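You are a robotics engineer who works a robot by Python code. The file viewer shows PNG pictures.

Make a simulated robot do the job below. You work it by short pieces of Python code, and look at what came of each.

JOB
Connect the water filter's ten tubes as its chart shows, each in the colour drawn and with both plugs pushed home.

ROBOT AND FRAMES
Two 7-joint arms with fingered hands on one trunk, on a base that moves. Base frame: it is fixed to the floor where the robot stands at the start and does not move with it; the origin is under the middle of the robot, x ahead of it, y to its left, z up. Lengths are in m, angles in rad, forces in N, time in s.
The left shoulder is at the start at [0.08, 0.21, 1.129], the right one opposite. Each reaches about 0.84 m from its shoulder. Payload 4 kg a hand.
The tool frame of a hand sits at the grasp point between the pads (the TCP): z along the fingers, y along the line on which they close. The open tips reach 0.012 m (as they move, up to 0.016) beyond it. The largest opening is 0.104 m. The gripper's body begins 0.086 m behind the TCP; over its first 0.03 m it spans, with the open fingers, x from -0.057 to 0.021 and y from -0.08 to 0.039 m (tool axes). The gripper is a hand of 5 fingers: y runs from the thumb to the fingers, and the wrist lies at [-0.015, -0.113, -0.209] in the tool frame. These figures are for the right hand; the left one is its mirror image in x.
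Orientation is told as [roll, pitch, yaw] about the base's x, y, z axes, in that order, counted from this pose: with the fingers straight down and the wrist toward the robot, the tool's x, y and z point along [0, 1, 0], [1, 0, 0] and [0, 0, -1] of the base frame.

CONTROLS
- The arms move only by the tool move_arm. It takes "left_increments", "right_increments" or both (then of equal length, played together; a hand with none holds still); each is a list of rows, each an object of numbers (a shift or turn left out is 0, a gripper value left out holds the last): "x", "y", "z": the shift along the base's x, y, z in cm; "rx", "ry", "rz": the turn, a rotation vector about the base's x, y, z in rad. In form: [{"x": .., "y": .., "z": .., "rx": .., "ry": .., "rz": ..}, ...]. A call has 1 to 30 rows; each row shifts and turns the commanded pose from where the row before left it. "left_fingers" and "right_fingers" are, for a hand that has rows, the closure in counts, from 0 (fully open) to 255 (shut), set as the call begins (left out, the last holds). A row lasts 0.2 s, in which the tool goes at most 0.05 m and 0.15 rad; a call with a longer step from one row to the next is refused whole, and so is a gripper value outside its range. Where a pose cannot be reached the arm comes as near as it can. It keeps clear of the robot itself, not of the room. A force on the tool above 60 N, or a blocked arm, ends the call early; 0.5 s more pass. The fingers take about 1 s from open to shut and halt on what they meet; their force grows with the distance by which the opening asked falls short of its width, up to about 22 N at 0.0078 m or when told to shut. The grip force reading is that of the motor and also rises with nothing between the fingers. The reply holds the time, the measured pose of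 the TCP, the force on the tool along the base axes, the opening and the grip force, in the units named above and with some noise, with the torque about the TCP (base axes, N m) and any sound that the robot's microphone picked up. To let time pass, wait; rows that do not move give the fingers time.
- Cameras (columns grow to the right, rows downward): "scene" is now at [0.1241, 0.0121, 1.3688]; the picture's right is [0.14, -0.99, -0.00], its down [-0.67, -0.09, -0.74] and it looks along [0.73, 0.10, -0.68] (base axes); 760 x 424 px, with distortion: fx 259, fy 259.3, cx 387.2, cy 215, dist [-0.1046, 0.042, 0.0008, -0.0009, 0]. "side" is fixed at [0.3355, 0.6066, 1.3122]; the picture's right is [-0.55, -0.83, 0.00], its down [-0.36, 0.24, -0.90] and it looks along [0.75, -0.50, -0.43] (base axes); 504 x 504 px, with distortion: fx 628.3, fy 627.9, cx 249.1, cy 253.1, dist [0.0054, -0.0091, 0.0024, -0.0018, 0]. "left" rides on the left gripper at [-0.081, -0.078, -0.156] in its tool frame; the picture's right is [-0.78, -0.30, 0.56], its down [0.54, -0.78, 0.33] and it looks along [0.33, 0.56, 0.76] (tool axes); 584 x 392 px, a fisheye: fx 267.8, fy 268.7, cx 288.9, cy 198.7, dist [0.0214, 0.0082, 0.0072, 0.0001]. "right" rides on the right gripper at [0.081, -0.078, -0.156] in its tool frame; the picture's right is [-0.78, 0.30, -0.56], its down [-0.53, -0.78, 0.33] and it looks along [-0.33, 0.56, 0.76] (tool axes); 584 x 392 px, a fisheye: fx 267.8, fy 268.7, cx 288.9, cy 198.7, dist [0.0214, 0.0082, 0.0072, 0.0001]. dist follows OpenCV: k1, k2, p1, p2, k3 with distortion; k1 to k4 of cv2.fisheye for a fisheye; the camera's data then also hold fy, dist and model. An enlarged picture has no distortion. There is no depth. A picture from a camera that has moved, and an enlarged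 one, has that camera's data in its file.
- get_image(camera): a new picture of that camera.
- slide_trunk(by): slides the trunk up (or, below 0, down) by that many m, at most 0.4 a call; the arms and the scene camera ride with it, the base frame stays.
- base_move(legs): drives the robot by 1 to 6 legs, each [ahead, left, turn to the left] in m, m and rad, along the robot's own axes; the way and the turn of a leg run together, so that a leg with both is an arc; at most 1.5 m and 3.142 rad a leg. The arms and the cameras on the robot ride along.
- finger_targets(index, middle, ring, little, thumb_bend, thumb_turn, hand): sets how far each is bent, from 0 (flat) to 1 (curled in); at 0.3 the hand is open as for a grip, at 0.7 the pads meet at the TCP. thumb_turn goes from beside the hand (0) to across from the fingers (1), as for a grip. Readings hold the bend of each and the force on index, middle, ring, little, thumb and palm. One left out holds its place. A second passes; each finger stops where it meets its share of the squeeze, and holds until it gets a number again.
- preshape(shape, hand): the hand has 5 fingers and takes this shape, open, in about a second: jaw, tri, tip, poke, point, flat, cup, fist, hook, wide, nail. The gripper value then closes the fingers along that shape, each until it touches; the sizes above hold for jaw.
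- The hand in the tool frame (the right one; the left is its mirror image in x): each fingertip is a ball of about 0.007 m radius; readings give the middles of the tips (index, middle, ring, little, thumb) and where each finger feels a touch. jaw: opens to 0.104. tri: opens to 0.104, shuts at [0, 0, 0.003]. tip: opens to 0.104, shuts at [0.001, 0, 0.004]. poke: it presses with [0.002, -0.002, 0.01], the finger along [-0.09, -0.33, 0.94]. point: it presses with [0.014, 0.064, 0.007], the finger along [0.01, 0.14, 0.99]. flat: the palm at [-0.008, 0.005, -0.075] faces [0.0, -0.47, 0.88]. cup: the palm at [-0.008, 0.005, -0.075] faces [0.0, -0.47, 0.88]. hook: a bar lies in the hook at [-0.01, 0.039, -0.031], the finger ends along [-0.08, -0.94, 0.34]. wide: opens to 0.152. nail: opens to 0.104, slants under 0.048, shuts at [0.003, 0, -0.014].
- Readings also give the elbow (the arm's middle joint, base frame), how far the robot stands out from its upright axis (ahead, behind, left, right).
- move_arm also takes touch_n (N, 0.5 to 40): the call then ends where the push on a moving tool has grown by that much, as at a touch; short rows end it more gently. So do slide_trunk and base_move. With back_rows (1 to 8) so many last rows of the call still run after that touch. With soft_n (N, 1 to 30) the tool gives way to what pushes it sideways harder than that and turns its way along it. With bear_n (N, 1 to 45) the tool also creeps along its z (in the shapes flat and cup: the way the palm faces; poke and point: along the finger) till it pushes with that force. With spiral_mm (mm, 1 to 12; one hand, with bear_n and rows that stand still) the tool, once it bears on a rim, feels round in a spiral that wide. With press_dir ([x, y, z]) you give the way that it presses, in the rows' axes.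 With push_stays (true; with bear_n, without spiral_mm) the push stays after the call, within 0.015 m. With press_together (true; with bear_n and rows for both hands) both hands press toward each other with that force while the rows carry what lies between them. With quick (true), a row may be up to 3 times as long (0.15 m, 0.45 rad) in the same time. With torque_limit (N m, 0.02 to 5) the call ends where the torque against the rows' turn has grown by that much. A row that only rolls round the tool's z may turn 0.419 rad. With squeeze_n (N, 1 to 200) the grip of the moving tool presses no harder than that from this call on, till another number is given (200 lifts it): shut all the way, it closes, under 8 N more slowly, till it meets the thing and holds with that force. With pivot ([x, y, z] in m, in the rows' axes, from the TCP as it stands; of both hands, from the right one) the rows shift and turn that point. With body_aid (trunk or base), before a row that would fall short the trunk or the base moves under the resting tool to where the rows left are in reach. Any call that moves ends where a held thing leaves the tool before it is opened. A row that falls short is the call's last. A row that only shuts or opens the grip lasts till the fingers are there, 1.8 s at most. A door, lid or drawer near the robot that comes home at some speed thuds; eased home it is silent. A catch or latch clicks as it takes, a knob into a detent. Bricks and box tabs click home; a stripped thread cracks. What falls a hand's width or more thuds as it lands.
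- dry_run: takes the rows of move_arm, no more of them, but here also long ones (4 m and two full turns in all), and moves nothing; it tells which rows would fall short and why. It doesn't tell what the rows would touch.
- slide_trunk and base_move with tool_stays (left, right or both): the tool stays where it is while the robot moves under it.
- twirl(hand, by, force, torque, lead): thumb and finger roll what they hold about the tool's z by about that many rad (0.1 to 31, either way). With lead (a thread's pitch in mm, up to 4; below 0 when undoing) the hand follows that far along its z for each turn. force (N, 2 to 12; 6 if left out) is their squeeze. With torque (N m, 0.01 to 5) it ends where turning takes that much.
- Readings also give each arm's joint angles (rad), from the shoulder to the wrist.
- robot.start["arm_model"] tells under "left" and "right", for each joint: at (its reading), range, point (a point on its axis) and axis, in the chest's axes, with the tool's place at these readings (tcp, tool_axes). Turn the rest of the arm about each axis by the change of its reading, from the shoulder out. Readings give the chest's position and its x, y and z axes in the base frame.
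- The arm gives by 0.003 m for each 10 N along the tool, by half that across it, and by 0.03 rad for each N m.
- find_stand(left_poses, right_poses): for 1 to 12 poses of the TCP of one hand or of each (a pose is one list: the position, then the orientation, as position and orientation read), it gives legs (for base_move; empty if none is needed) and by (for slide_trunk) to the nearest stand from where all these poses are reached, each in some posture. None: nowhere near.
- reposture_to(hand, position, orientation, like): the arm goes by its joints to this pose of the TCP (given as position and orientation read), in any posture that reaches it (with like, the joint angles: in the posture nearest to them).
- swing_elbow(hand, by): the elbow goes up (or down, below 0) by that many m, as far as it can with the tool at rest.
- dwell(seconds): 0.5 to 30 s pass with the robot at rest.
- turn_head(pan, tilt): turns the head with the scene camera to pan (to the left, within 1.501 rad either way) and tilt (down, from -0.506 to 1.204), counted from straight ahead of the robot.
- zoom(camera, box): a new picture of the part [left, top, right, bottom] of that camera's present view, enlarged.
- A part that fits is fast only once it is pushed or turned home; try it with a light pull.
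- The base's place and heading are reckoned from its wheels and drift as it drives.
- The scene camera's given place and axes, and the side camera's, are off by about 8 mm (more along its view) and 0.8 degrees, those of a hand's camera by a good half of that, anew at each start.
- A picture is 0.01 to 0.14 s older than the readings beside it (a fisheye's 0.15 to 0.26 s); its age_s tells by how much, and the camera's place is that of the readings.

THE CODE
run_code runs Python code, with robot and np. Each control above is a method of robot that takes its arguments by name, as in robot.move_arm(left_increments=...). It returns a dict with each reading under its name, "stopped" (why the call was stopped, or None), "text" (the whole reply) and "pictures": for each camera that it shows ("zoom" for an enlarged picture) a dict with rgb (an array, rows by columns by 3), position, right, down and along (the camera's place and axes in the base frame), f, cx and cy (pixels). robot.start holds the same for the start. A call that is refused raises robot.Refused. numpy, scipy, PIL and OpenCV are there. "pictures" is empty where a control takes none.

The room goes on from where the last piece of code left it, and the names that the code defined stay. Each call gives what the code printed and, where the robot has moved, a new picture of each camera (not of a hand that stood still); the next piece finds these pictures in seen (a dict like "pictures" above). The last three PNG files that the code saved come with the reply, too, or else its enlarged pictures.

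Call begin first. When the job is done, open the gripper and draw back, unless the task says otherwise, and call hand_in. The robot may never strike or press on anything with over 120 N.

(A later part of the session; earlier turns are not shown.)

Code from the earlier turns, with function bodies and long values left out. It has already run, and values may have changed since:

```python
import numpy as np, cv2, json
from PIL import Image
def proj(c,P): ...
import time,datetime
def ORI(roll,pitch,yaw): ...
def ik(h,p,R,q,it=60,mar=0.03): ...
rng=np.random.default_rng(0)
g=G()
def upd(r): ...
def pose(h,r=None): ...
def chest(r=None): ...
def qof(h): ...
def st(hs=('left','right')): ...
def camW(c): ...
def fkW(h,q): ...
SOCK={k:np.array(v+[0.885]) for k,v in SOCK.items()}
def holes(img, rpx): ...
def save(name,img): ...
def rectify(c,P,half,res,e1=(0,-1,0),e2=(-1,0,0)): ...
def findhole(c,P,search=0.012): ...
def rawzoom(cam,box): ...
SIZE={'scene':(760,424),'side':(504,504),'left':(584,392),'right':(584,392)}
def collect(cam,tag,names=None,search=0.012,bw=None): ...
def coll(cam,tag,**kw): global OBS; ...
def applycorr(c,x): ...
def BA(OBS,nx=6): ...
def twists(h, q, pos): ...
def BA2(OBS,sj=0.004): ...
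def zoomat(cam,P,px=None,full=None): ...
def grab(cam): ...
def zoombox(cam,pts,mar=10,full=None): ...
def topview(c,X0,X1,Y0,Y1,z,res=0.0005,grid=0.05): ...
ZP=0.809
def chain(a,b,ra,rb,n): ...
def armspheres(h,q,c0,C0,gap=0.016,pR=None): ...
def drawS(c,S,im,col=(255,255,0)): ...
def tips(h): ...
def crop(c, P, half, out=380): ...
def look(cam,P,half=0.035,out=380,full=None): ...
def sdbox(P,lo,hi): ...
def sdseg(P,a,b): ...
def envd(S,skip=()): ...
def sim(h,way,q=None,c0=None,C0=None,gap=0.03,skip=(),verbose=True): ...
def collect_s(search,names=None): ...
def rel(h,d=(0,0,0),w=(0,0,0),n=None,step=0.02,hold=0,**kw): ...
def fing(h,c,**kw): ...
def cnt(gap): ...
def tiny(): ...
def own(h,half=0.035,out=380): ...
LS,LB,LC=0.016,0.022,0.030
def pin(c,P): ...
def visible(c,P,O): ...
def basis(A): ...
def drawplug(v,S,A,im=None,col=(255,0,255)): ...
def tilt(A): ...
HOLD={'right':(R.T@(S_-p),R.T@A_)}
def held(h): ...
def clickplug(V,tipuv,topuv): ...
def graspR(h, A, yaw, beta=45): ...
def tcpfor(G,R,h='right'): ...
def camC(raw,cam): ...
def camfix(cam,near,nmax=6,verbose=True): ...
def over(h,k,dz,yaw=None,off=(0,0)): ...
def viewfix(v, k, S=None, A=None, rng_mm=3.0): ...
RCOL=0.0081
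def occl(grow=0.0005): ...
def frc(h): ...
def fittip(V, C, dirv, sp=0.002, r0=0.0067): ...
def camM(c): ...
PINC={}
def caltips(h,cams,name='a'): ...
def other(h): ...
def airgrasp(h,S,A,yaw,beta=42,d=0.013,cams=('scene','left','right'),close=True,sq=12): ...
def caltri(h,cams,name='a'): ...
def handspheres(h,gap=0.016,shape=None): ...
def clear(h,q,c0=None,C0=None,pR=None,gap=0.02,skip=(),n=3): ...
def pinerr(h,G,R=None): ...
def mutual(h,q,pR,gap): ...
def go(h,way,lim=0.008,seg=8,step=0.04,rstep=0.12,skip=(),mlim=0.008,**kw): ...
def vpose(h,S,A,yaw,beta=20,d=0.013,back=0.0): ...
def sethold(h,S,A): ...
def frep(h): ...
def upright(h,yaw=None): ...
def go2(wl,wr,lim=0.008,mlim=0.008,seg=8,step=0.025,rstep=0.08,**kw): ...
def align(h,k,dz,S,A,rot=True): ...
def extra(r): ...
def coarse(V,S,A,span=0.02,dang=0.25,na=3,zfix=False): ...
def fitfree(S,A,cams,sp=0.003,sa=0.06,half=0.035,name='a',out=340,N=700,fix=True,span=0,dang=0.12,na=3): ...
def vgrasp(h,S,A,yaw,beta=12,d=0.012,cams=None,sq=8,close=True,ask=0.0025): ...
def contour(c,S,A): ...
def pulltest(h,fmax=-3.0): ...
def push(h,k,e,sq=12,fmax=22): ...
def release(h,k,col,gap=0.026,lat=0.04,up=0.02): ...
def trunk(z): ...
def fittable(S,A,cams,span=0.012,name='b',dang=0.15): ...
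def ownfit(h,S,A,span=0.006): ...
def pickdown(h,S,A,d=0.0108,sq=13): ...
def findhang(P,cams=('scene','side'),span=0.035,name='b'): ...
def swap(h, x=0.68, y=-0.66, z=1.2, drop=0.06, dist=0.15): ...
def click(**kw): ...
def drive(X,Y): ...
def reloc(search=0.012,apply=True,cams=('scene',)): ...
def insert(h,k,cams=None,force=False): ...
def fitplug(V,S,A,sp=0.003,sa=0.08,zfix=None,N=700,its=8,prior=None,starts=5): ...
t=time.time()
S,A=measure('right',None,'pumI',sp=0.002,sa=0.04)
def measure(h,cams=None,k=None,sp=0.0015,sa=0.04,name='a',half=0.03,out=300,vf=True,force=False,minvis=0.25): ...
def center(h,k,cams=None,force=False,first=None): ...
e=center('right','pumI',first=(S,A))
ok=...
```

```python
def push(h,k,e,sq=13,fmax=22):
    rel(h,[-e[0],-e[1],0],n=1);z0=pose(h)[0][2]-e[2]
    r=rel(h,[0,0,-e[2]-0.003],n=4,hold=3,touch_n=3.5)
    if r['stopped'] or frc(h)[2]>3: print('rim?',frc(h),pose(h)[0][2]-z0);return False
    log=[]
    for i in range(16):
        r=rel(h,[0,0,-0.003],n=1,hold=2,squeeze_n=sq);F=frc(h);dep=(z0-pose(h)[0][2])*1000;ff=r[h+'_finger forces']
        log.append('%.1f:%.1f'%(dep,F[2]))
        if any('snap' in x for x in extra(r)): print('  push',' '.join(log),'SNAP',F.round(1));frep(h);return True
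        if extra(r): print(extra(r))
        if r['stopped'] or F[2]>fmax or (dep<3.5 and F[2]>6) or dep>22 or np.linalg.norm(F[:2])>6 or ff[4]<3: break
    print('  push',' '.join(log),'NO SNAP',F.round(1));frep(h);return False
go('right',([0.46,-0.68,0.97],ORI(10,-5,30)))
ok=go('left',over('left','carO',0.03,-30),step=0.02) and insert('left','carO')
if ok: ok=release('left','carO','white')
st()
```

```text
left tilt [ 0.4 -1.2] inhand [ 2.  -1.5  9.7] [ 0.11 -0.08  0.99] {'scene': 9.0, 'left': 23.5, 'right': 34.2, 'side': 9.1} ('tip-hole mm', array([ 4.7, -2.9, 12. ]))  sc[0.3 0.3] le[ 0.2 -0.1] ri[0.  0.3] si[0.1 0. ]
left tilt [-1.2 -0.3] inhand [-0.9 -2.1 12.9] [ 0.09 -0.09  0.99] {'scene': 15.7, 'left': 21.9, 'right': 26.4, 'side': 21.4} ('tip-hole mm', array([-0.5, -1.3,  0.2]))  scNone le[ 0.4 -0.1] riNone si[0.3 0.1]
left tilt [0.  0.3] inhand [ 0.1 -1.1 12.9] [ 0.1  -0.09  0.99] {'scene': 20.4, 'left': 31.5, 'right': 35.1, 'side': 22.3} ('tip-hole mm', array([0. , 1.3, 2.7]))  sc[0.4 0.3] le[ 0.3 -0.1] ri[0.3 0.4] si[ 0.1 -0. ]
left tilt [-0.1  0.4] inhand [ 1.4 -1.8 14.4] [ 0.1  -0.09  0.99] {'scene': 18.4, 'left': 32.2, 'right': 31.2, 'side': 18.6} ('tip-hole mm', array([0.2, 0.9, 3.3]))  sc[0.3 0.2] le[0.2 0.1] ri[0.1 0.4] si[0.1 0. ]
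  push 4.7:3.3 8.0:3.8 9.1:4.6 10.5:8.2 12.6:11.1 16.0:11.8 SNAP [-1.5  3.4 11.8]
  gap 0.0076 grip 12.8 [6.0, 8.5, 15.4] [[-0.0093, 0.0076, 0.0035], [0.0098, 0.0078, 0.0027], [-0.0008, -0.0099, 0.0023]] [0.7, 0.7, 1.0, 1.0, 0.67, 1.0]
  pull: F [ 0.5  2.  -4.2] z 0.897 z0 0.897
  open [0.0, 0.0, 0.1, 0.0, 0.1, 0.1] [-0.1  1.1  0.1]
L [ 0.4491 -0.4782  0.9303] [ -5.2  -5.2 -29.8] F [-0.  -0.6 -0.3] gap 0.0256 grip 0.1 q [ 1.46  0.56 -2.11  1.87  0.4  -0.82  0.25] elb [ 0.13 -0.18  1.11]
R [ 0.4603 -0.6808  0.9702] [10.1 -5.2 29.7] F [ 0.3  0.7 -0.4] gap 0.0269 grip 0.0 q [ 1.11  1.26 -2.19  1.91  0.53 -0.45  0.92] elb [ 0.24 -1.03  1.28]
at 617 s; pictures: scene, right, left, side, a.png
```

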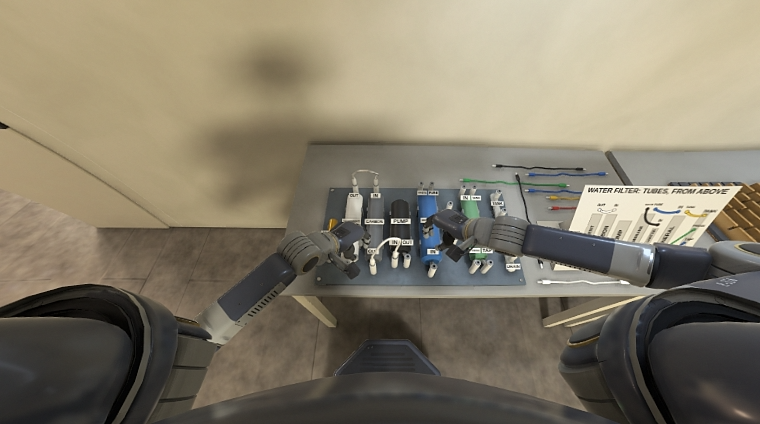

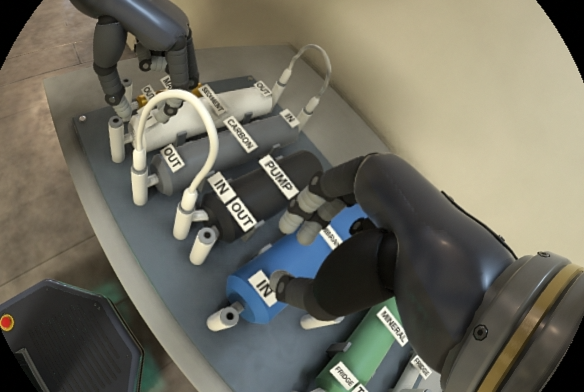

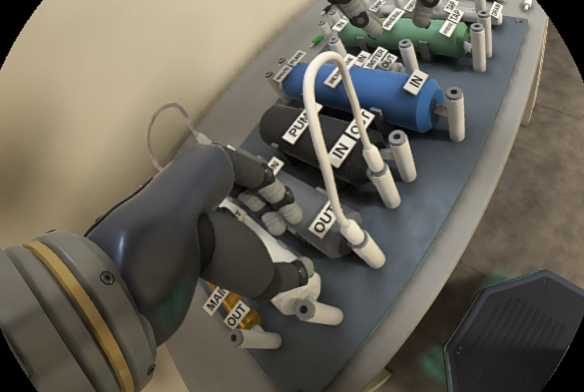

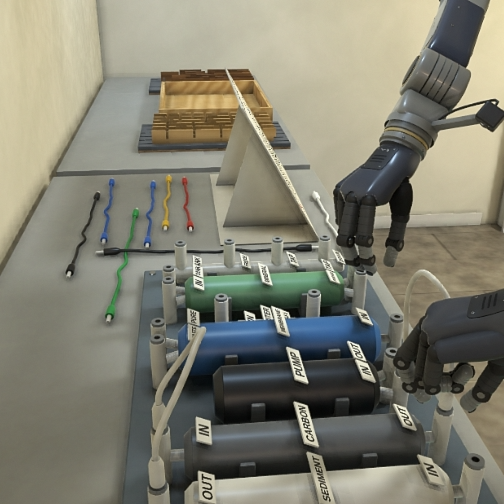

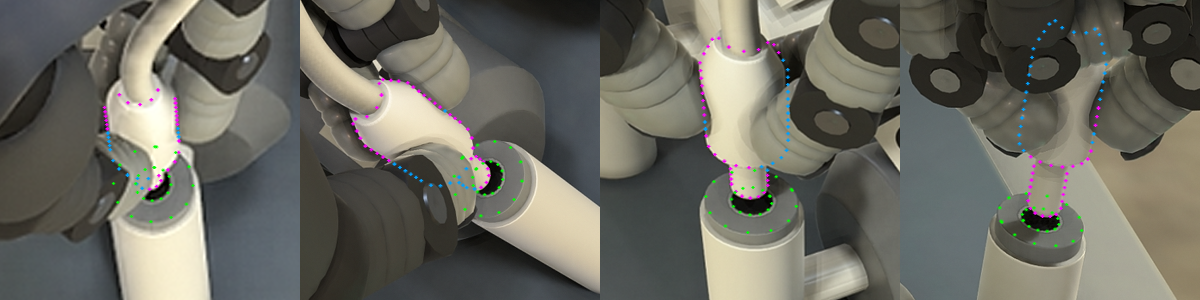

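```python
go('left',[([0.46,-0.44,1.0],None),([0.50,-0.36,1.2],ORI(-15,-15,-10))])
go('right',[([0.50,-0.72,1.10],ORI(5,0,10)),([0.52,-0.78,1.2],ORI(0,-10,0))])
r=upd(robot.preshape(shape='tip',hand='right'));fing('right',cnt(0.026))
TP={}
for nm,P in dict(red=(0.678,-1.185),yel=(0.727,-1.19),b2=(0.762,-1.112),b1=(0.845,-1.14),k1=(0.889,-1.008),grn=(0.808,-0.855)).items():
    TP[nm]=fittable(list(P)+[0],[0,1,0],['scene','side'],span=0.015,name=None);save('p_'+nm,np.hstack(g.ims))
save('b',np.vstack([np.hstack([np.array(Image.open('p_%s.png'%n).resize((400,200))) for n in ns]) for ns in (['red','yel','b2'],['b1','k1','grn'])]))
import os
for n in TP: os.remove('p_%s.png'%n)
def bestpose(h,G,cands,stands,gap=0.026,top=6,qs=None):
    out=[]
    for o in cands:
        R=ORI(*o);p=tcpfor(G,R,h);H=handspheres(h,gap);H=np.c_[p+H[:,:3]@R.T,H[:,3]]
        ti=[0,1,2,10,11,12,22,23];d=envd(np.delete(H,ti,0));hc=min(v.min() for k,v in d.items() if k!='table');tc=d['table'].min()
        if hc<0.008 or tc<0.004: continue
        for sd in stands:
            for q0 in (qs or [[0.3,1.4,-2.0,1.2,0.6,-1.0,1.0],[0,1.4,-2.4,1.3,0.6,-1.0,1.4]]):
                q,ok=ik(h,p-sd,R,q0,mar=0.08)
                if ok:
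                    cl=clear(h,q,np.array(sd),np.eye(3),(p,R),gap,n=12);cl=[c for c in cl if c[2]!='table'];out.append((cl[0],o,sd,q.round(2)))
    out.sort(key=lambda x:-x[0][0])
    for x in out[:top]: print(x)
    return out
S,A=TP['red'];G=S-A*0.012
out=bestpose('right',G,[(r_,0,y_) for r_ in(-30,-38,-45) for y_ in(0,-12,-25)],[(x,y,1.27) for x in (0.15,0.22) for y in(-0.70,-0.78)],top=10)
```

```text
table plug [ 0.6768 -1.1811  0.81  ] moved [-1.2  3.9  1. ] [-0.022  1.     0.016] [52.6, 55.5]
table plug [ 0.7266 -1.1901  0.8102] moved [-0.4 -0.1  1.2] [0.021 1.    0.007] [54.4, 54.8]
table plug [ 0.7601 -1.1116  0.8097] moved [-1.9  0.4  0.7] [0.007 1.    0.013] [48.9, 53.1]
table plug [ 0.8433 -1.1393  0.8093] moved [-1.7  0.7  0.3] [-0.041  0.997  0.06 ] [40.0, 55.5]
table plug [ 0.8892 -1.0087  0.8094] moved [ 0.2 -0.7  0.4] [0.017 1.    0.011] [47.7, 51.7]
table plug [ 0.8088 -0.8568  0.8089] moved [ 0.8 -1.8 -0.1] [0.042 0.999 0.015] [48.9, 56.4]
((-0.003, 'arm', 'chart'), (-38, 0, -25), (0.15, -0.7, 1.27), array([ 0.71,  1.32, -2.41,  1.  ,  0.68, -0.98,  1.3 ]))
((-0.003, 'arm', 'chart'), (-45, 0, -12), (0.15, -0.7, 1.27), array([ 0.78,  1.28, -2.39,  1.08,  0.39, -0.99,  1.24]))
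((-0.004, 'arm', 'chart'), (-45, 0, -12), (0.15, -0.7, 1.27), array([ 0.81,  1.25, -2.34,  1.08,  0.35, -1.  ,  1.2 ]))
((-0.007, 'arm', 'chart'), (-38, 0, -25), (0.15, -0.7, 1.27), array([ 0.79,  1.24, -2.22,  1.  ,  0.53, -1.05,  1.19]))
((-0.012, 'arm', 'chart'), (-45, 0, -12), (0.22, -0.7, 1.27), array([ 0.97,  1.29, -2.44,  1.35,  0.22, -1.11,  1.33]))
((-0.012, 'arm', 'chart'), (-45, 0, -12), (0.22, -0.7, 1.27), array([ 0.96,  1.3 , -2.46,  1.35,  0.24, -1.11,  1.36]))
((-0.014, 'arm', 'chart'), (-45, 0, 0), (0.15, -0.7, 1.27), array([ 0.91,  1.28, -2.4 ,  1.18,  0.15, -0.87,  1.22]))
((-0.014, 'arm', 'chart'), (-45, 0, 0), (0.15, -0.7, 1.27), array([ 0.89,  1.29, -2.43,  1.18,  0.17, -0.86,  1.25]))
((-0.014, 'arm', 'chart'), (-45, 0, -12), (0.15, -0.78, 1.27), array([ 0.59,  1.31, -2.45,  1.16,  0.52, -1.14,  1.36]))
((-0.015, 'arm', 'chart'), (-38, 0, -12), (0.15, -0.7, 1.27), array([ 0.84,  1.33, -2.4 ,  1.12,  0.44, -0.87,  1.27]))
at 624 s; pictures: scene, right, left, side, b.png
```

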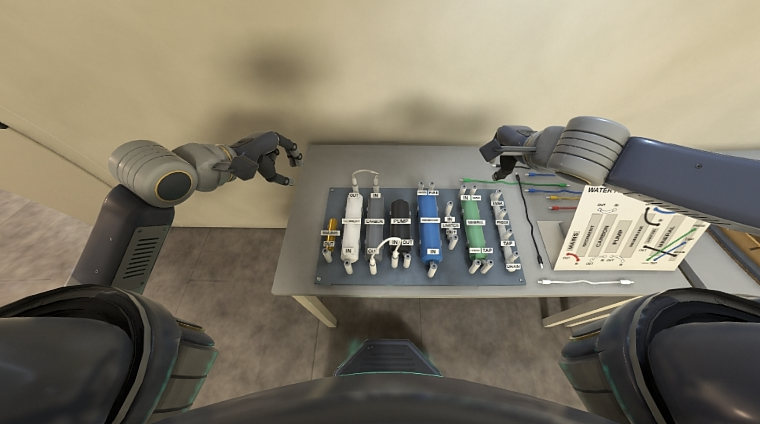

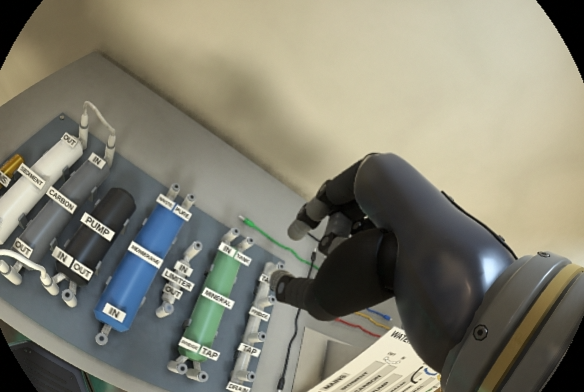

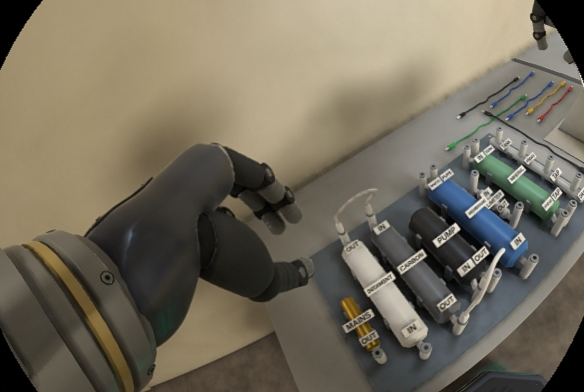

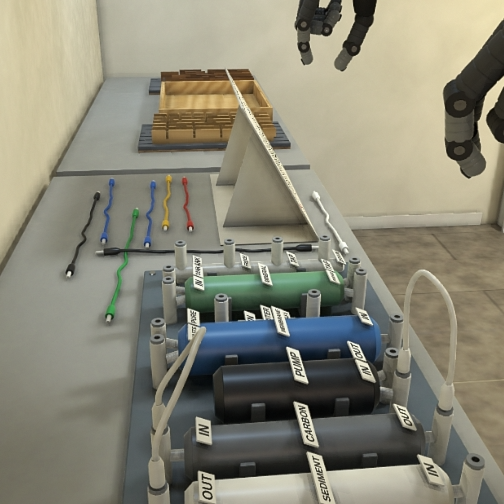

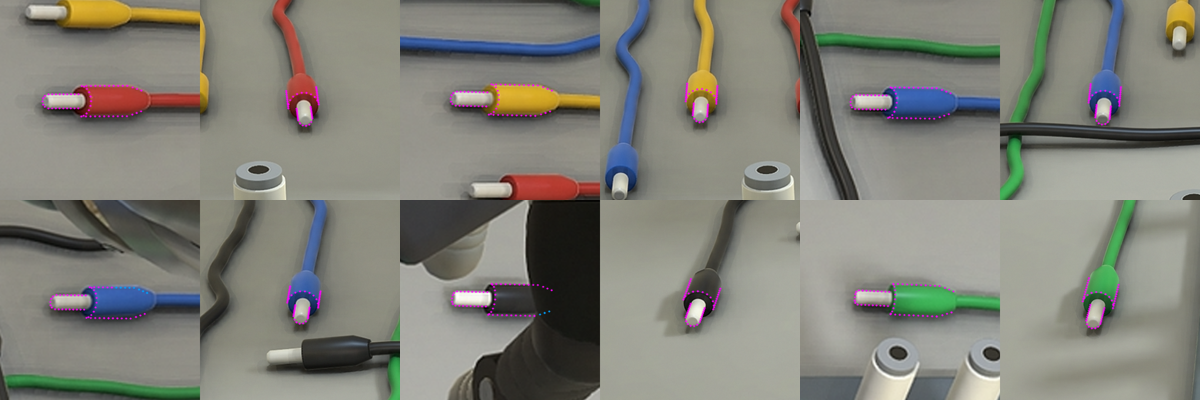

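```python
t=time.time()
out=bestpose('right',G,[(r_,p_,y_) for r_ in(-40,-47) for p_ in (0,6) for y_ in(-15,-28)],[(x,y,z) for x in (0.15,0.25) for y in(-0.58,-0.66) for z in (1.15,1.25)],top=8,qs=[[0.8,1.2,-2.3,1.0,0.4,-1.0,1.2],[0.6,1.4,-2.5,1.0,0.6,-1.0,1.4]])
print(time.time()-t)
r=upd(robot.preshape(shape='tip',hand='left'));fing('left',cnt(0.026))
out=bestpose('left',G,[(r_,p_,y_) for r_ in(-30,-38,-43) for p_ in (0,6) for y_ in(-15,-28)],[(x,y,z) for x in (0.15,0.25) for y in(-0.95,-1.05) for z in (1.25,)],top=8,qs=[[0.3,1.0,-1.5,1.2,0.6,-1.0,0.3]])
```

```text
((0.02, 'hand', 'cart'), (-40, 6, -28), (0.15, -0.58, 1.15), array([ 0.83,  1.61, -2.45,  0.92,  1.15, -0.84,  0.78]))
((0.02, 'hand', 'cart'), (-40, 6, -28), (0.15, -0.58, 1.25), array([ 0.81,  1.26, -2.2 ,  0.62,  0.83, -0.82,  0.74]))
((0.02, 'hand', 'cart'), (-40, 6, -28), (0.15, -0.58, 1.25), array([ 0.75,  1.33, -2.47,  0.62,  1.06, -0.74,  0.82]))
((0.017, 'arm', 'chart'), (-40, 6, -28), (0.15, -0.58, 1.15), array([ 0.93,  1.5 , -2.16,  0.92,  0.92, -0.96,  0.69]))
((0.015, 'arm', 'chart'), (-40, 6, -28), (0.25, -0.58, 1.25), array([ 1.05,  1.44, -2.48,  1.12,  0.68, -0.83,  1.14]))
((0.014, 'hand', 'cart'), (-40, 0, -28), (0.15, -0.58, 1.15), array([ 0.97,  1.5 , -2.18,  1.01,  0.76, -0.96,  0.88]))
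((0.014, 'hand', 'cart'), (-40, 0, -28), (0.15, -0.58, 1.15), array([ 0.86,  1.62, -2.46,  1.01,  0.96, -0.84,  1.01]))
((0.014, 'hand', 'cart'), (-40, 0, -28), (0.15, -0.58, 1.25), array([ 0.86,  1.26, -2.23,  0.72,  0.64, -0.82,  0.96]))
0.9659163951873779
((0.036, 'arm', 'chart'), (-30, 6, -28), (0.25, -0.95, 1.25), array([-0.24,  0.78, -1.16,  0.97,  0.74, -0.68,  0.81]))
((0.035, 'arm', 'chart'), (-30, 6, -28), (0.15, -0.95, 1.25), array([-0.45,  1.  , -0.96,  0.38,  1.24, -0.6 ,  0.22]))
((0.035, 'arm', 'chart'), (-30, 6, -28), (0.15, -1.05, 1.25), array([-0.03,  0.85, -1.12,  0.81,  1.15, -0.7 ,  0.27]))
((0.035, 'arm', 'chart'), (-30, 6, -28), (0.25, -1.05, 1.25), array([ 0.19,  0.64, -1.3 ,  1.26,  0.76, -0.77,  0.63]))
((0.029, 'hand', 'chart'), (-30, 0, -28), (0.15, -0.95, 1.25), array([-0.38,  0.93, -1.01,  0.52,  1.16, -0.5 ,  0.27]))
((0.029, 'hand', 'chart'), (-30, 0, -28), (0.15, -1.05, 1.25), array([ 0.03,  0.8 , -1.16,  0.89,  1.11, -0.6 ,  0.26]))
((0.029, 'hand', 'chart'), (-30, 0, -28), (0.25, -0.95, 1.25), array([-0.2 ,  0.73, -1.19,  1.03,  0.6 , -0.59,  0.88]))
((0.029, 'hand', 'chart'), (-30, 0, -28), (0.25, -1.05, 1.25), array([ 0.26,  0.58, -1.36,  1.31,  0.68, -0.67,  0.62]))
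at 627 s; pictures: scene, side
```

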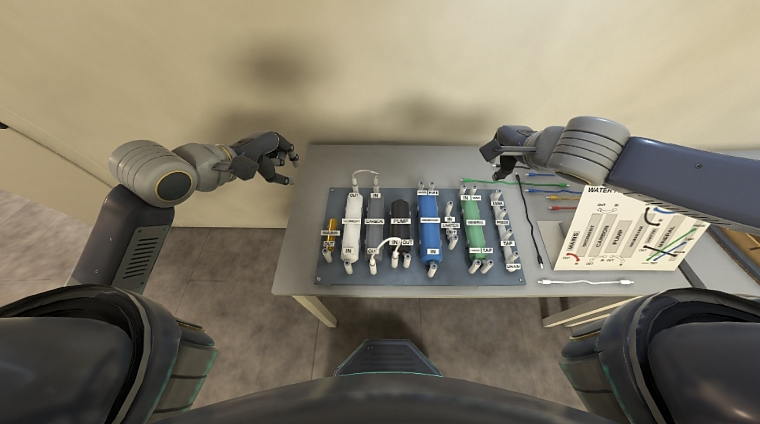

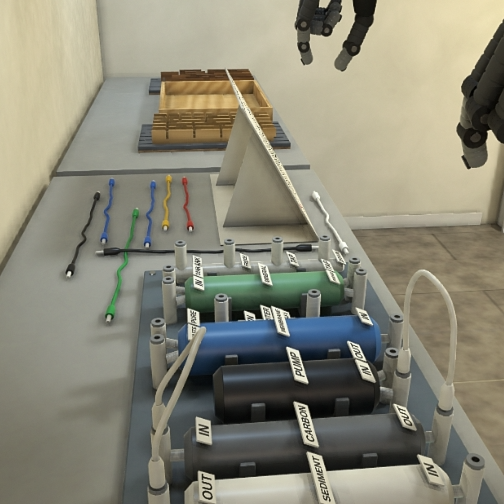

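```python
def safe_stand(X,Y,Zc):
    c0,C0=chest();ok=True
    for s in np.linspace(0,1,8):
        c=c0+(np.array([X,Y,Zc])-c0)*s
        for h in('left','right'):
            cl=clear(h,qof(h),c,C0,gap=g.r[h+'_finger_gap'])[0]
            if cl[0]<0.03: print('stand',h,c.round(2),cl);ok=False
    return ok
r=upd(robot.preshape(shape='tri',hand='right'));fing('right',cnt(0.034))
go('right',([0.50,-0.80,1.36],ORI(10,-25,10)));go('left',([0.52,-0.40,1.25],ORI(-25,-5,-20)));st()
S,A=TP['red'];G=S-A*0.012
for y_ in (-15,-20,-25):
    bestpose('left',G,[(-33,3,y_)],[(0.2,-0.98,1.25)],top=1,qs=[[0.0,0.8,-1.2,1.0,0.7,-0.7,0.7]])
if safe_stand(0.2,-0.98,1.27):
    drive(0.2,-0.98);trunk(1.27);reloc(0.016);st();print(chest()[0])
R=ORI(-33,3,-22)
sim('left',[([0.68,-0.98,1.05],R),([0.70,-1.12,0.90],R),(tcpfor(G+[0,0,0.02],R,'left'),R),(tcpfor(G,R,'left'),R)])
tiny()
```

```text
L [ 0.5195 -0.3975  1.2483] [-24.7  -4.8 -20. ] F [-0.1 -0.6  0.8] gap 0.0276 grip 0.2 q [ 1.06  1.21 -1.01  1.88  1.47 -1.37  0.45] elb [ 0.25 -0.1   1.24]
R [ 0.4986 -0.8003  1.3609] [  9.9 -25.2  10. ] F [-0.3  0.1 -0.1] gap 0.0351 grip 0.3 q [ 1.6   1.72 -1.03  2.12  1.64 -0.89  0.56] elb [ 0.1  -1.07  1.4 ]
((0.017, 'arm', 'chart'), (-33, 3, -15), (0.2, -0.98, 1.25), array([-0.15,  0.72, -1.13,  1.  ,  0.51, -0.62,  1.06]))
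((0.026, 'arm', 'chart'), (-33, 3, -20), (0.2, -0.98, 1.25), array([-0.14,  0.75, -1.14,  0.96,  0.68, -0.59,  0.86]))
((0.036, 'arm', 'chart'), (-33, 3, -25), (0.2, -0.98, 1.25), array([-0.14,  0.78, -1.15,  0.91,  0.87, -0.58,  0.65]))
robot [ 0.1978 -0.9813  0.    ] 0.17
reloc n 14 shift mm [-0.4  2.4] deg -0.21 res 0.18
L [ 0.6686 -0.8171  1.157 ] [-24.8  -4.9 -20. ] F [0.3 0.8 0.5] gap 0.0276 grip 0.1 q [ 1.06  1.21 -1.01  1.88  1.47 -1.36  0.45] elb [ 0.4  -0.52  1.15]
R [ 0.6465 -1.2209  1.268 ] [  9.9 -25.3   9.8] F [-0.1 -0.3 -0.2] gap 0.0351 grip 0.0 q [ 1.6   1.72 -1.03  2.12  1.64 -0.89  0.56] elb [ 0.25 -1.49  1.3 ]
[ 0.1975 -0.9791  1.2701]
l [ 0.68 -0.98  1.05] ok [ 0.66  1.04 -1.26  1.71  1.19 -1.13  0.7 ] elb [ 0.47 -0.6   1.11] [('arm-plug', 0.12), ('tips-chart', 0.142), ('hand-chart', 0.147)]
l [ 0.7  -1.12  0.9 ] ok [ 0.19  0.88 -1.35  1.23  0.92 -0.73  0.77] elb [ 0.49 -0.71  1.08] [('hand-chart', 0.038), ('arm-chart', 0.083), ('hand-sock', 0.094)]
l [ 0.68  -1.192  0.832] ok [-0.11  0.84 -1.31  0.93  0.83 -0.53  0.87] elb [ 0.49 -0.77  1.07] [('hand-chart', 0.019), ('arm-chart', 0.025), ('hand-table', 0.028)]
l [ 0.68  -1.192  0.812] ok [-0.14  0.82 -1.32  0.86  0.87 -0.47  0.83] elb [ 0.49 -0.78  1.06] [('hand-table', 0.008), ('arm-chart', 0.028), ('hand-chart', 0.028)]
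at 638 s; pictures: scene, right, left, side
```

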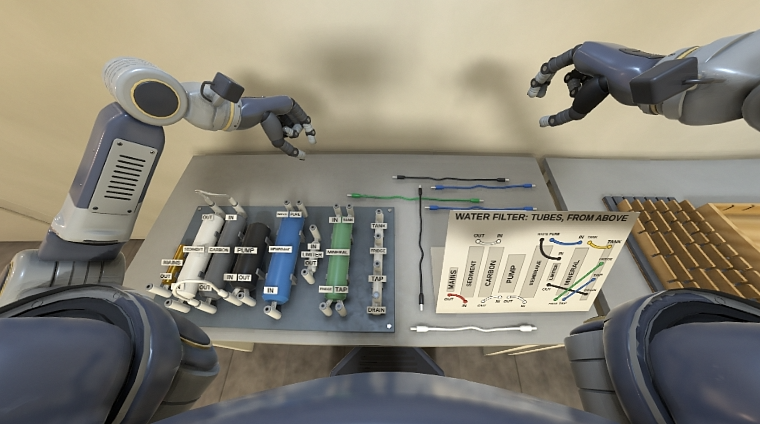

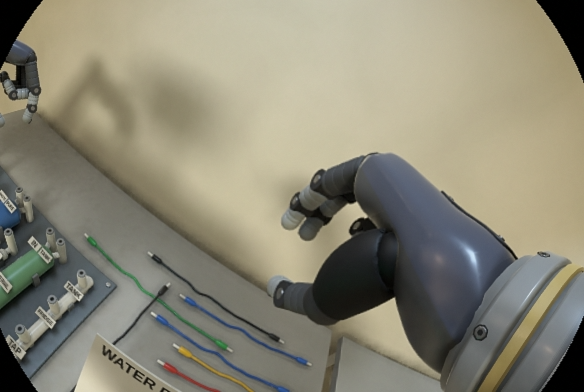

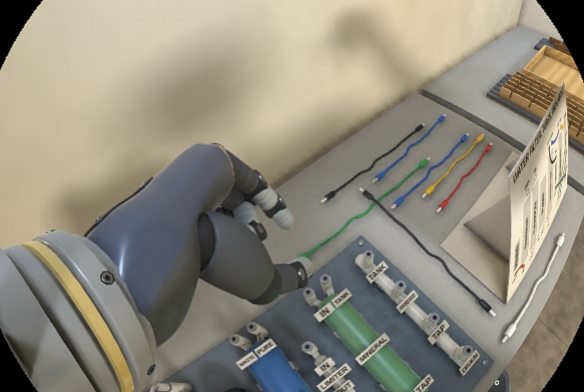

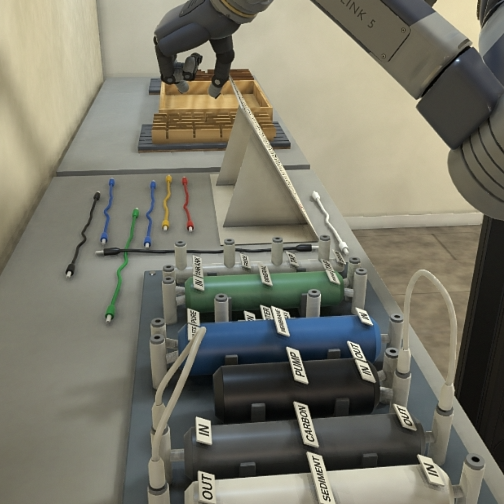

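```python
r=upd(robot.swing_elbow(hand='left',by=0.08))
ok=go('left',[([0.72,-0.98,1.05],R),([0.73,-1.11,0.90],R),(tcpfor(G+[0.015,0.01,0.03],R,'left'),R),(tcpfor(G+[0,0,0.018],R,'left'),R)],seg=4);st('left');print(clear('left',qof('left')))
S,A=ownfit('left',S,A);e=pinerr('left',S-A*0.012);print(e)
v=look('side',[0.62,-1.12,0.93],0.16,400);v2=look('right',[0.62,-1.12,0.95],0.16,400)
save('a',np.hstack([cv2.resize(g.ims[0],(400,400)),v['rgb'],v2['rgb']]))
```

```text
L [ 0.6808 -1.1931  0.8302] [-33.1   2.5 -22. ] F [ 1.5 -0.1  0.1] gap 0.0276 grip 0.1 q [-0.08  0.96 -1.59  0.95  0.89 -0.42  1.08] elb [ 0.52 -0.77  1.1 ]
[(0.021, 'hand', 'chart'), (0.027, 'arm', 'chart'), (0.028, 'hand', 'table')]
own fit moved [ 0.8 -0.8  0. ] [23.3]
  G-pinch in tool mm [11.4  0.6 14.2]
[ 0.0005  0.0017 -0.0182]
at 645 s; pictures: scene, left, side, a.png
```

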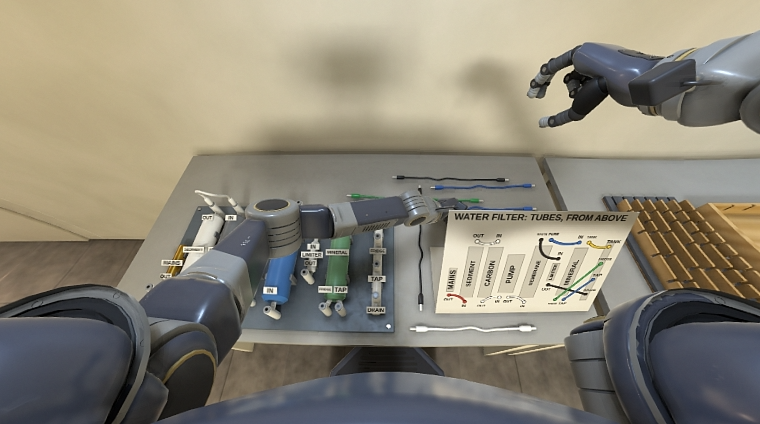

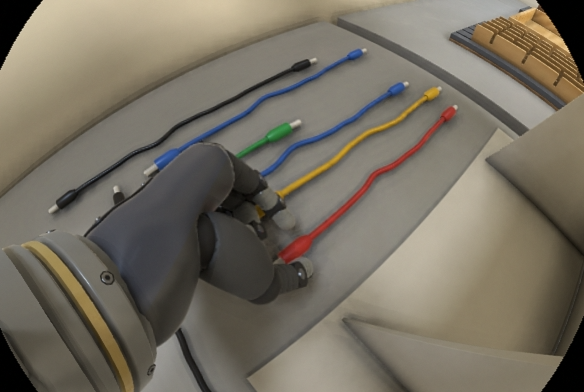

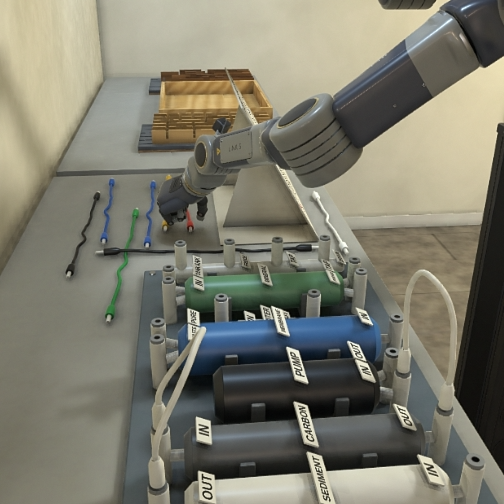

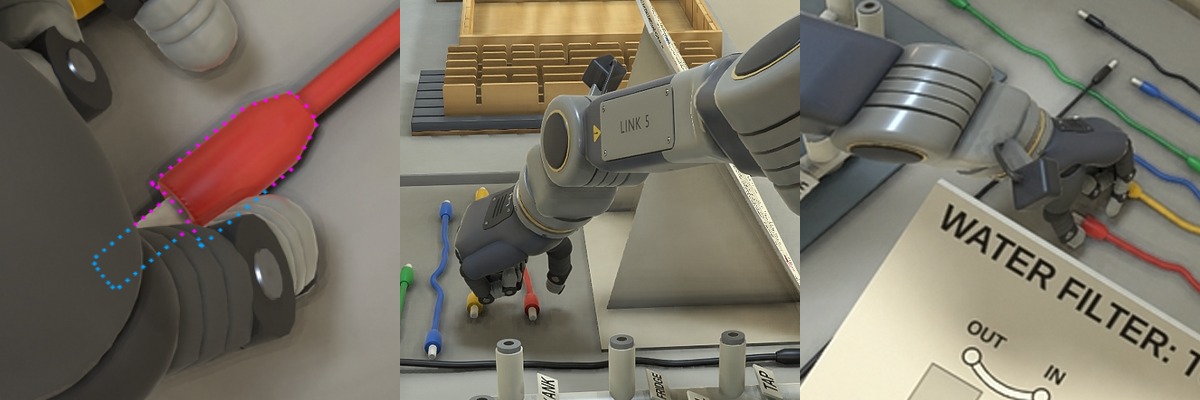

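```python
def pickdown(h,S,A,d=0.0108,sq=8,lift=(0,0,0.03)):
    S,A=ownfit(h,S,A);e=pinerr(h,S-A*d);ims=list(g.ims)
    if g.sc[0]<12 or np.linalg.norm(e[:2])>0.008: print('poor');save('a',np.hstack(ims));return False
    rel(h,[e[0],e[1],e[2]+0.007],n=2)
    r=rel(h,[0,0,-0.012],n=8,touch_n=2.0);print('  touch',pose(h)[0],g.r[h+'_finger forces'])
    c=grab(h);pc=c['position']+camM(c)@PINC[h][0];print('  pinch z',pc[2].round(4))
    if not r['stopped'] or pc[2]>ZP+0.004: print('odd touch');save('a',np.hstack(ims+[own(h,0.035,340)['rgb']]));return False
    r=fing(h,255,squeeze_n=sq);frep(h)
    if r[h+'_grip_force']<0.65*sq: r=fing(h,255,squeeze_n=2*sq);frep(h)
    ims.append(own(h,0.035,340)['rgb'])
    r=rel(h,lift,n=4,touch_n=4);frep(h)
    save('a',np.hstack(ims+[own(h,0.035,340)['rgb']]))
    return r[h+'_finger_gap']>0.005 and not r['stopped']
ok=pickdown('left',S,A,d=0.012,sq=9,lift=(0.01,0.012,0.03))
if ok:
    ok=go('left',[([0.73,-1.11,0.91],None),([0.74,-1.04,1.05],ORI(-20,0,-15)),([0.72,-1.0,1.17],ORI(-5,0,-5))],step=0.035)
    if ok:
        trunk(1.38);ok=go('left',([0.68,-0.86,1.32],ORI(0,0,0)),step=0.025)
    st();frep('left')
```

```text
own fit moved [ 0.  -0.2  0. ] [22.6]
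  G-pinch in tool mm [11.3  0.7 14.3]
STOP stopped in row 6 (left hand): the force on the tool changed by as much as was asked; the commanded pose now lies on the row's line, as far along as the tool got
  touch [ 0.6811 -1.1899  0.8131] [1.8, 0.1, 0.1, 0.1, 0.1, 0.2]
  pinch z 0.8125
  gap 0.0107 grip 4.0 [3.5, 0.0, 3.5] [[-0.0013, 0.0094, 0.0043], [0.0088, -0.0041, -0.0528], [0.0006, -0.0147, 0.003]] [0.67, 0.97, 0.99, 1.0, 0.65, 1.0]
  gap 0.0094 grip 7.7 [6.3, 0.0, 5.5] [[-0.0018, 0.0089, 0.0049], [0.0074, -0.0021, -0.058], [0.0, -0.013, 0.0017]] [0.68, 1.0, 1.0, 1.0, 0.65, 1.0]
  gap 0.0094 grip 7.9 [5.9, 0.1, 6.2] [[-0.0021, 0.0083, 0.0022], [0.0074, -0.0021, -0.058], [-0.0012, -0.012, 0.0016]] [0.7, 1.0, 1.0, 1.0, 0.66, 1.0]
STOP stopped in row 4 (left hand): the held thing left the tool; the commanded pose is now the measured one
L [ 0.7201 -1.0036  1.162 ] [-5.8 -0.3 -5.5] F [-0.7  0.7  0. ] gap 0.0 grip 11.5 q [ 0.3   1.76 -1.41  1.59  1.18 -1.41  1.26] elb [ 0.55 -0.66  1.33]
R [ 0.6476 -1.2209  1.2671] [  9.9 -25.2   9.7] F [ 0.6  0.2 -0.1] gap 0.0351 grip 0.1 q [ 1.6   1.72 -1.04  2.12  1.63 -0.89  0.56] elb [ 0.25 -1.49  1.31]
STOPPED stopped in row 4 (left hand): the held thing left the tool; the commanded pose is now the measured one
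  gap 0.0 grip 11.5 [0.1, 0.0, 0.0] [[-0.002, 0.004, 0.0043], [0.0088, -0.0045, -0.0483], [-0.0009, -0.0062, 0.0033]] [0.68, 0.93, 0.95, 0.96, 0.7, 1.0]
at 657 s; pictures: scene, left, side, a.png
```

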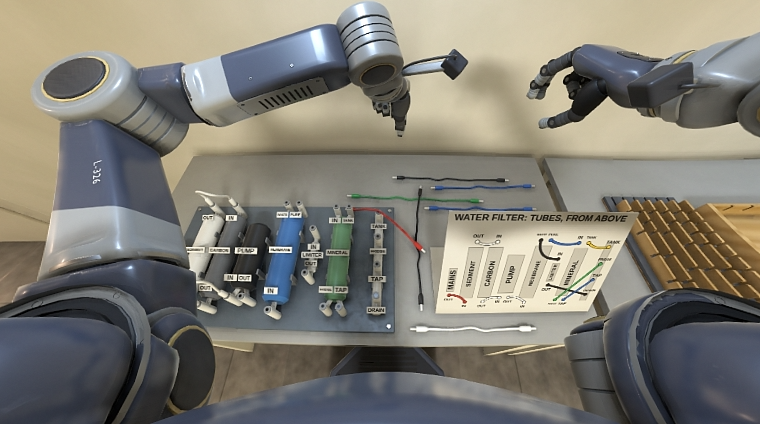

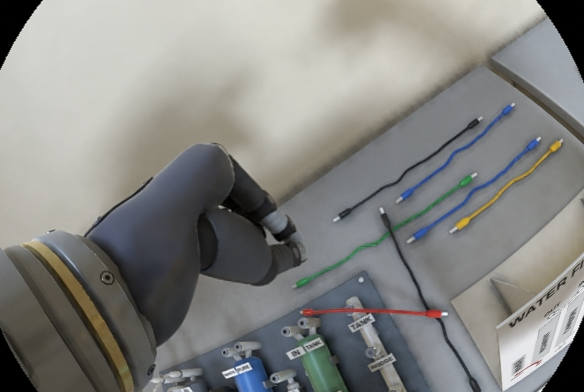

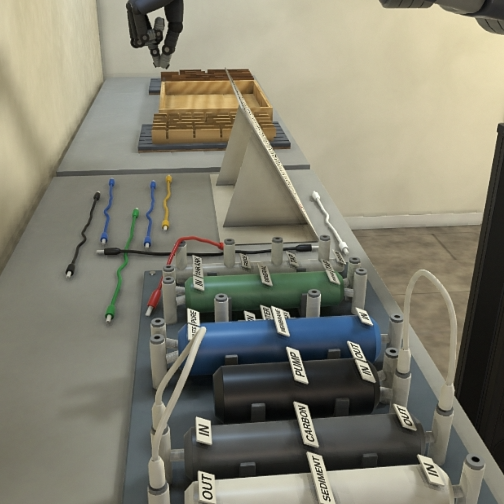

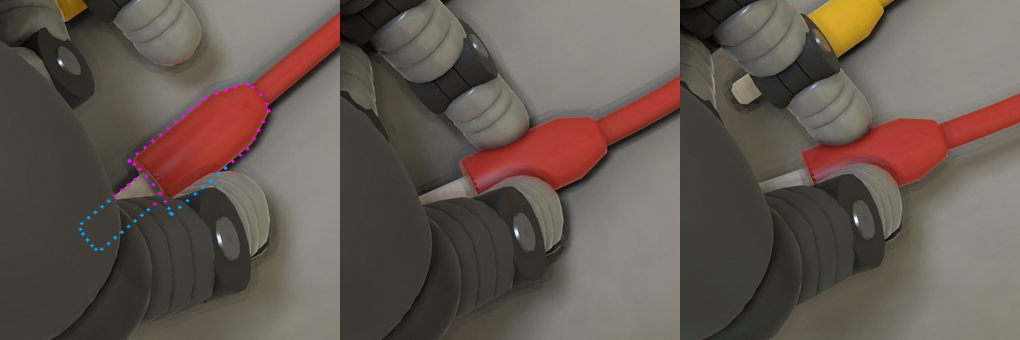

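```python
r=upd(robot.preshape(shape='tri',hand='left'));fing('left',cnt(0.026))
P1=click(scene=(421,249),left=(438,314));P2=click(left=(311,313),side=(152,302))
V1=[look(c,P1,0.05,340) for c in ['scene','left','right']];V2=[look(c,P2,0.05,340) for c in ['scene','left','side']]
save('a',np.vstack([np.hstack([v['rgb'] for v in V1]),np.hstack([v['rgb'] for v in V2])]))
```

```text
click [ 0.6158 -1.0752  0.808 ] [0.001, 0.001]
click [ 0.7411 -0.8659  0.8244] [0.0026, 0.0026]
at 661 s; pictures: scene, left, side, a.png
```

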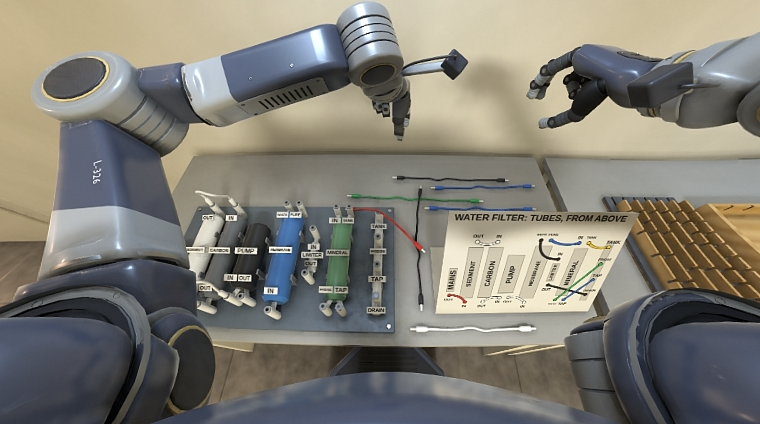

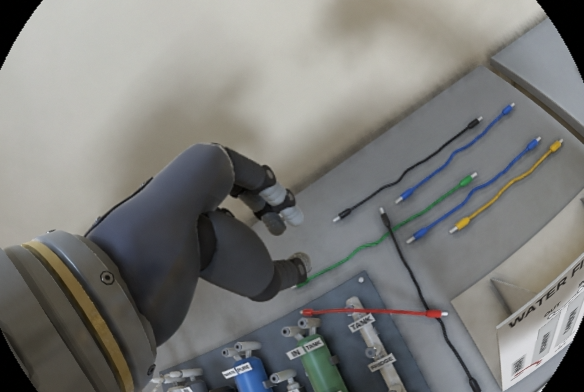

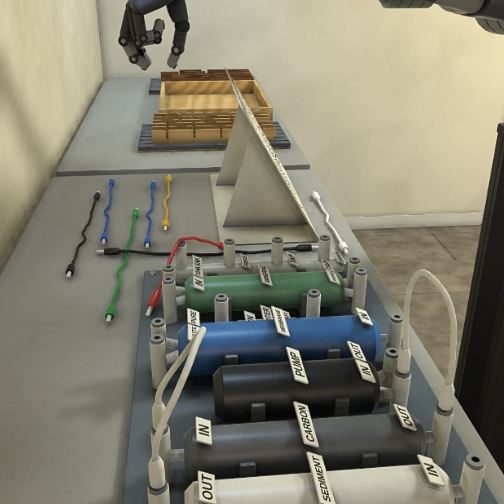

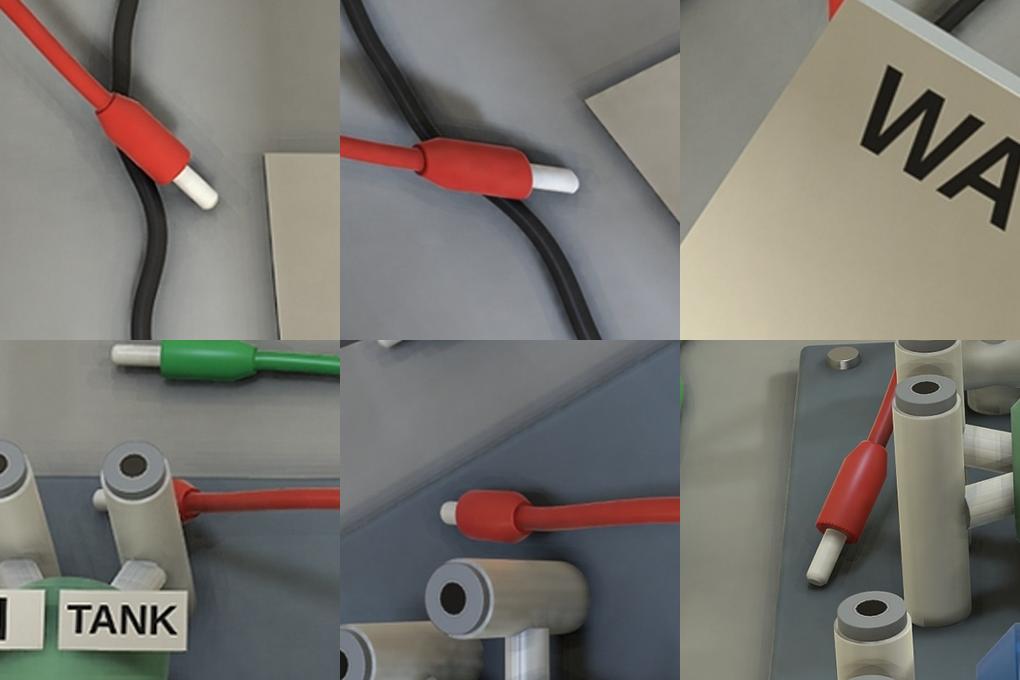

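```python
def cmask(im,col):
    hsv=cv2.cvtColor(im,cv2.COLOR_RGB2HSV);H,S_,V_=hsv[...,0].astype(int),hsv[...,1],hsv[...,2]
    m={'red':((H<8)|(H>172))&(S_>120),'yellow':(H>15)&(H<32)&(S_>150),'green':(H>50)&(H<85)&(S_>130),'blue':(H>100)&(H<120)&(S_>130)}[col]&(V_>50)
    return m
def carve(V,col,lo,hi,res=0.0015):
    ax=[np.arange(a,b,res) for a,b in zip(lo,hi)];P=np.stack(np.meshgrid(*ax,indexing='ij'),-1).reshape(-1,3)
    for v in V:
        m=cmask(v['rgb'],col);uv=np.round(pin(v,P)[0]).astype(int);ok=(uv[:,0]>=0)&(uv[:,1]>=0)&(uv[:,0]<m.shape[1])&(uv[:,1]<m.shape[0])
        P=P[ok];uv=uv[ok];P=P[m[uv[:,1],uv[:,0]]]
    return P
Pm=np.array([0.68,-0.99,0.86])
V=[look(c,Pm,0.12,600) for c in ['scene','left','side']]
P=carve(V[:2],'red',[0.58,-1.1,0.8],[0.78,-0.88,0.92])
for y in np.arange(-0.90,-1.08,-0.015):
    m=np.abs(P[:,1]-y)<0.002
    if m.any(): print(P[m].mean(0),P[m].std(0))
save('a',np.hstack([cv2.resize(v['rgb'],(450,450)) for v in V]))
```

```text
[ 0.722  -0.9006  0.8589] [0.0019 0.0012 0.0041]
[ 0.7152 -0.9155  0.8695] [0.0018 0.0012 0.004 ]
[ 0.708  -0.9305  0.8786] [0.002  0.0012 0.0044]
[ 0.7002 -0.9455  0.887 ] [0.0019 0.0012 0.0043]
[ 0.6917 -0.9605  0.8848] [0.0021 0.0012 0.0051]
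[ 0.6823 -0.9754  0.879 ] [0.0022 0.0012 0.0049]
[ 0.6734 -0.9904  0.872 ] [0.002  0.0012 0.0051]
[ 0.6639 -1.0055  0.8615] [0.0021 0.0012 0.0052]
[ 0.6538 -1.0204  0.8523] [0.0022 0.0012 0.0052]
[ 0.6425 -1.0356  0.8412] [0.0021 0.0012 0.0053]
[ 0.6316 -1.0503  0.8296] [0.0021 0.0012 0.0054]
[ 0.6217 -1.0655  0.819 ] [0.0046 0.0012 0.0109]
at 661 s; pictures: a.png
```

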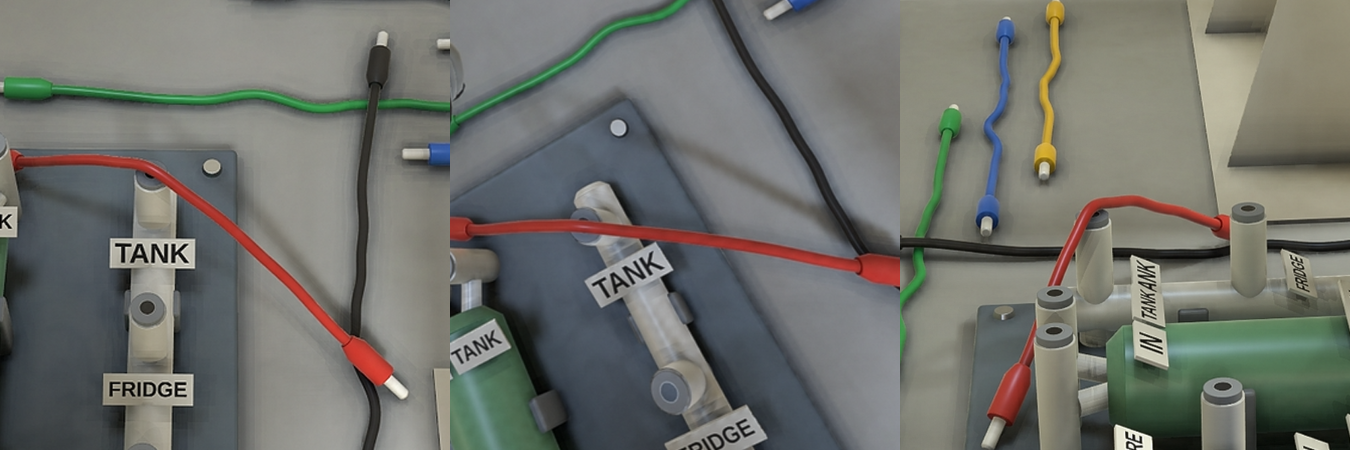

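```python
go('left',([0.66,-0.80,1.24],ORI(-15,-10,-10)))
trunk(1.32)
if safe_stand(0.2,-0.70,1.32): drive(0.2,-0.70);reloc(0.016)
fing('right',cnt(0.03))
R=ORI(8,0,-30);Pt=np.array([0.6705,-0.995,0.869]);G=Pt+R[:,2]*0.018
way=[([0.68,-0.96,1.10],R),(tcpfor(Pt-R[:,2]*0.025,R),R),(tcpfor(G,R),R)]
sim('right',way)
ok=go('right',way[:2],seg=5);st()
V=[look(c,Pt,0.06,400) for c in ['scene','right','side']]
P=carve([V[1],V[2]],'red',Pt-0.03,Pt+0.03,0.001);m=np.abs(P[:,1]-Pt[1])<0.0015;print(P[m].mean(0),P[m].std(0))
save('a',np.hstack([drawS(v,np.array([np.r_[Pt,0.0032]]),v['rgb'].copy()) for v in V]))
```

```text
robot [ 0.1972 -0.7012  0.    ] 0.31
reloc n 13 shift mm [ 0.1 -0.8] deg -0.06 res 0.14
r [ 0.68 -0.96  1.1 ] ok [ 1.1   1.69 -1.72  2.03  0.95 -1.23  1.66] elb [ 0.39 -1.19  1.36] [('hand-chart', 0.131), ('tips-chart', 0.16), ('tips-sock', 0.203)]
r [ 0.671 -1.001  0.896] ok [ 1.17  1.25 -2.18  1.74  0.33 -0.91  1.8 ] elb [ 0.38 -1.18  1.24] [('tips-cart', 0.024), ('hand-cart', 0.032), ('tips-sock', 0.034)]
r [ 0.674 -0.996  0.854] ok [ 1.14  1.14 -2.21  1.61  0.23 -0.87  1.84] elb [ 0.38 -1.17  1.21] [('hand-cart', 0.005), ('tips-cart', 0.007), ('hand-sock', 0.018)]
L [ 0.6624 -0.5219  1.2913] [-15.2 -10.1 -10.1] F [ 0.1 -0.   0.8] gap 0.0268 grip 0.1 q [ 1.17  1.58 -0.98  2.    1.5  -1.31  0.75] elb [ 0.38 -0.21  1.32]
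R [ 0.669  -1.0015  0.8919] [  8.3   0.4 -29.9] F [-0.4  0.3 -0.6] gap 0.0303 grip 0.0 q [ 1.2   1.22 -2.19  1.73  0.3  -0.9   1.79] elb [ 0.37 -1.18  1.24]
[ 0.6706 -0.995   0.8706] [0.0025 0.0008 0.0017]
at 673 s; pictures: scene, right, left, side, a.png
```

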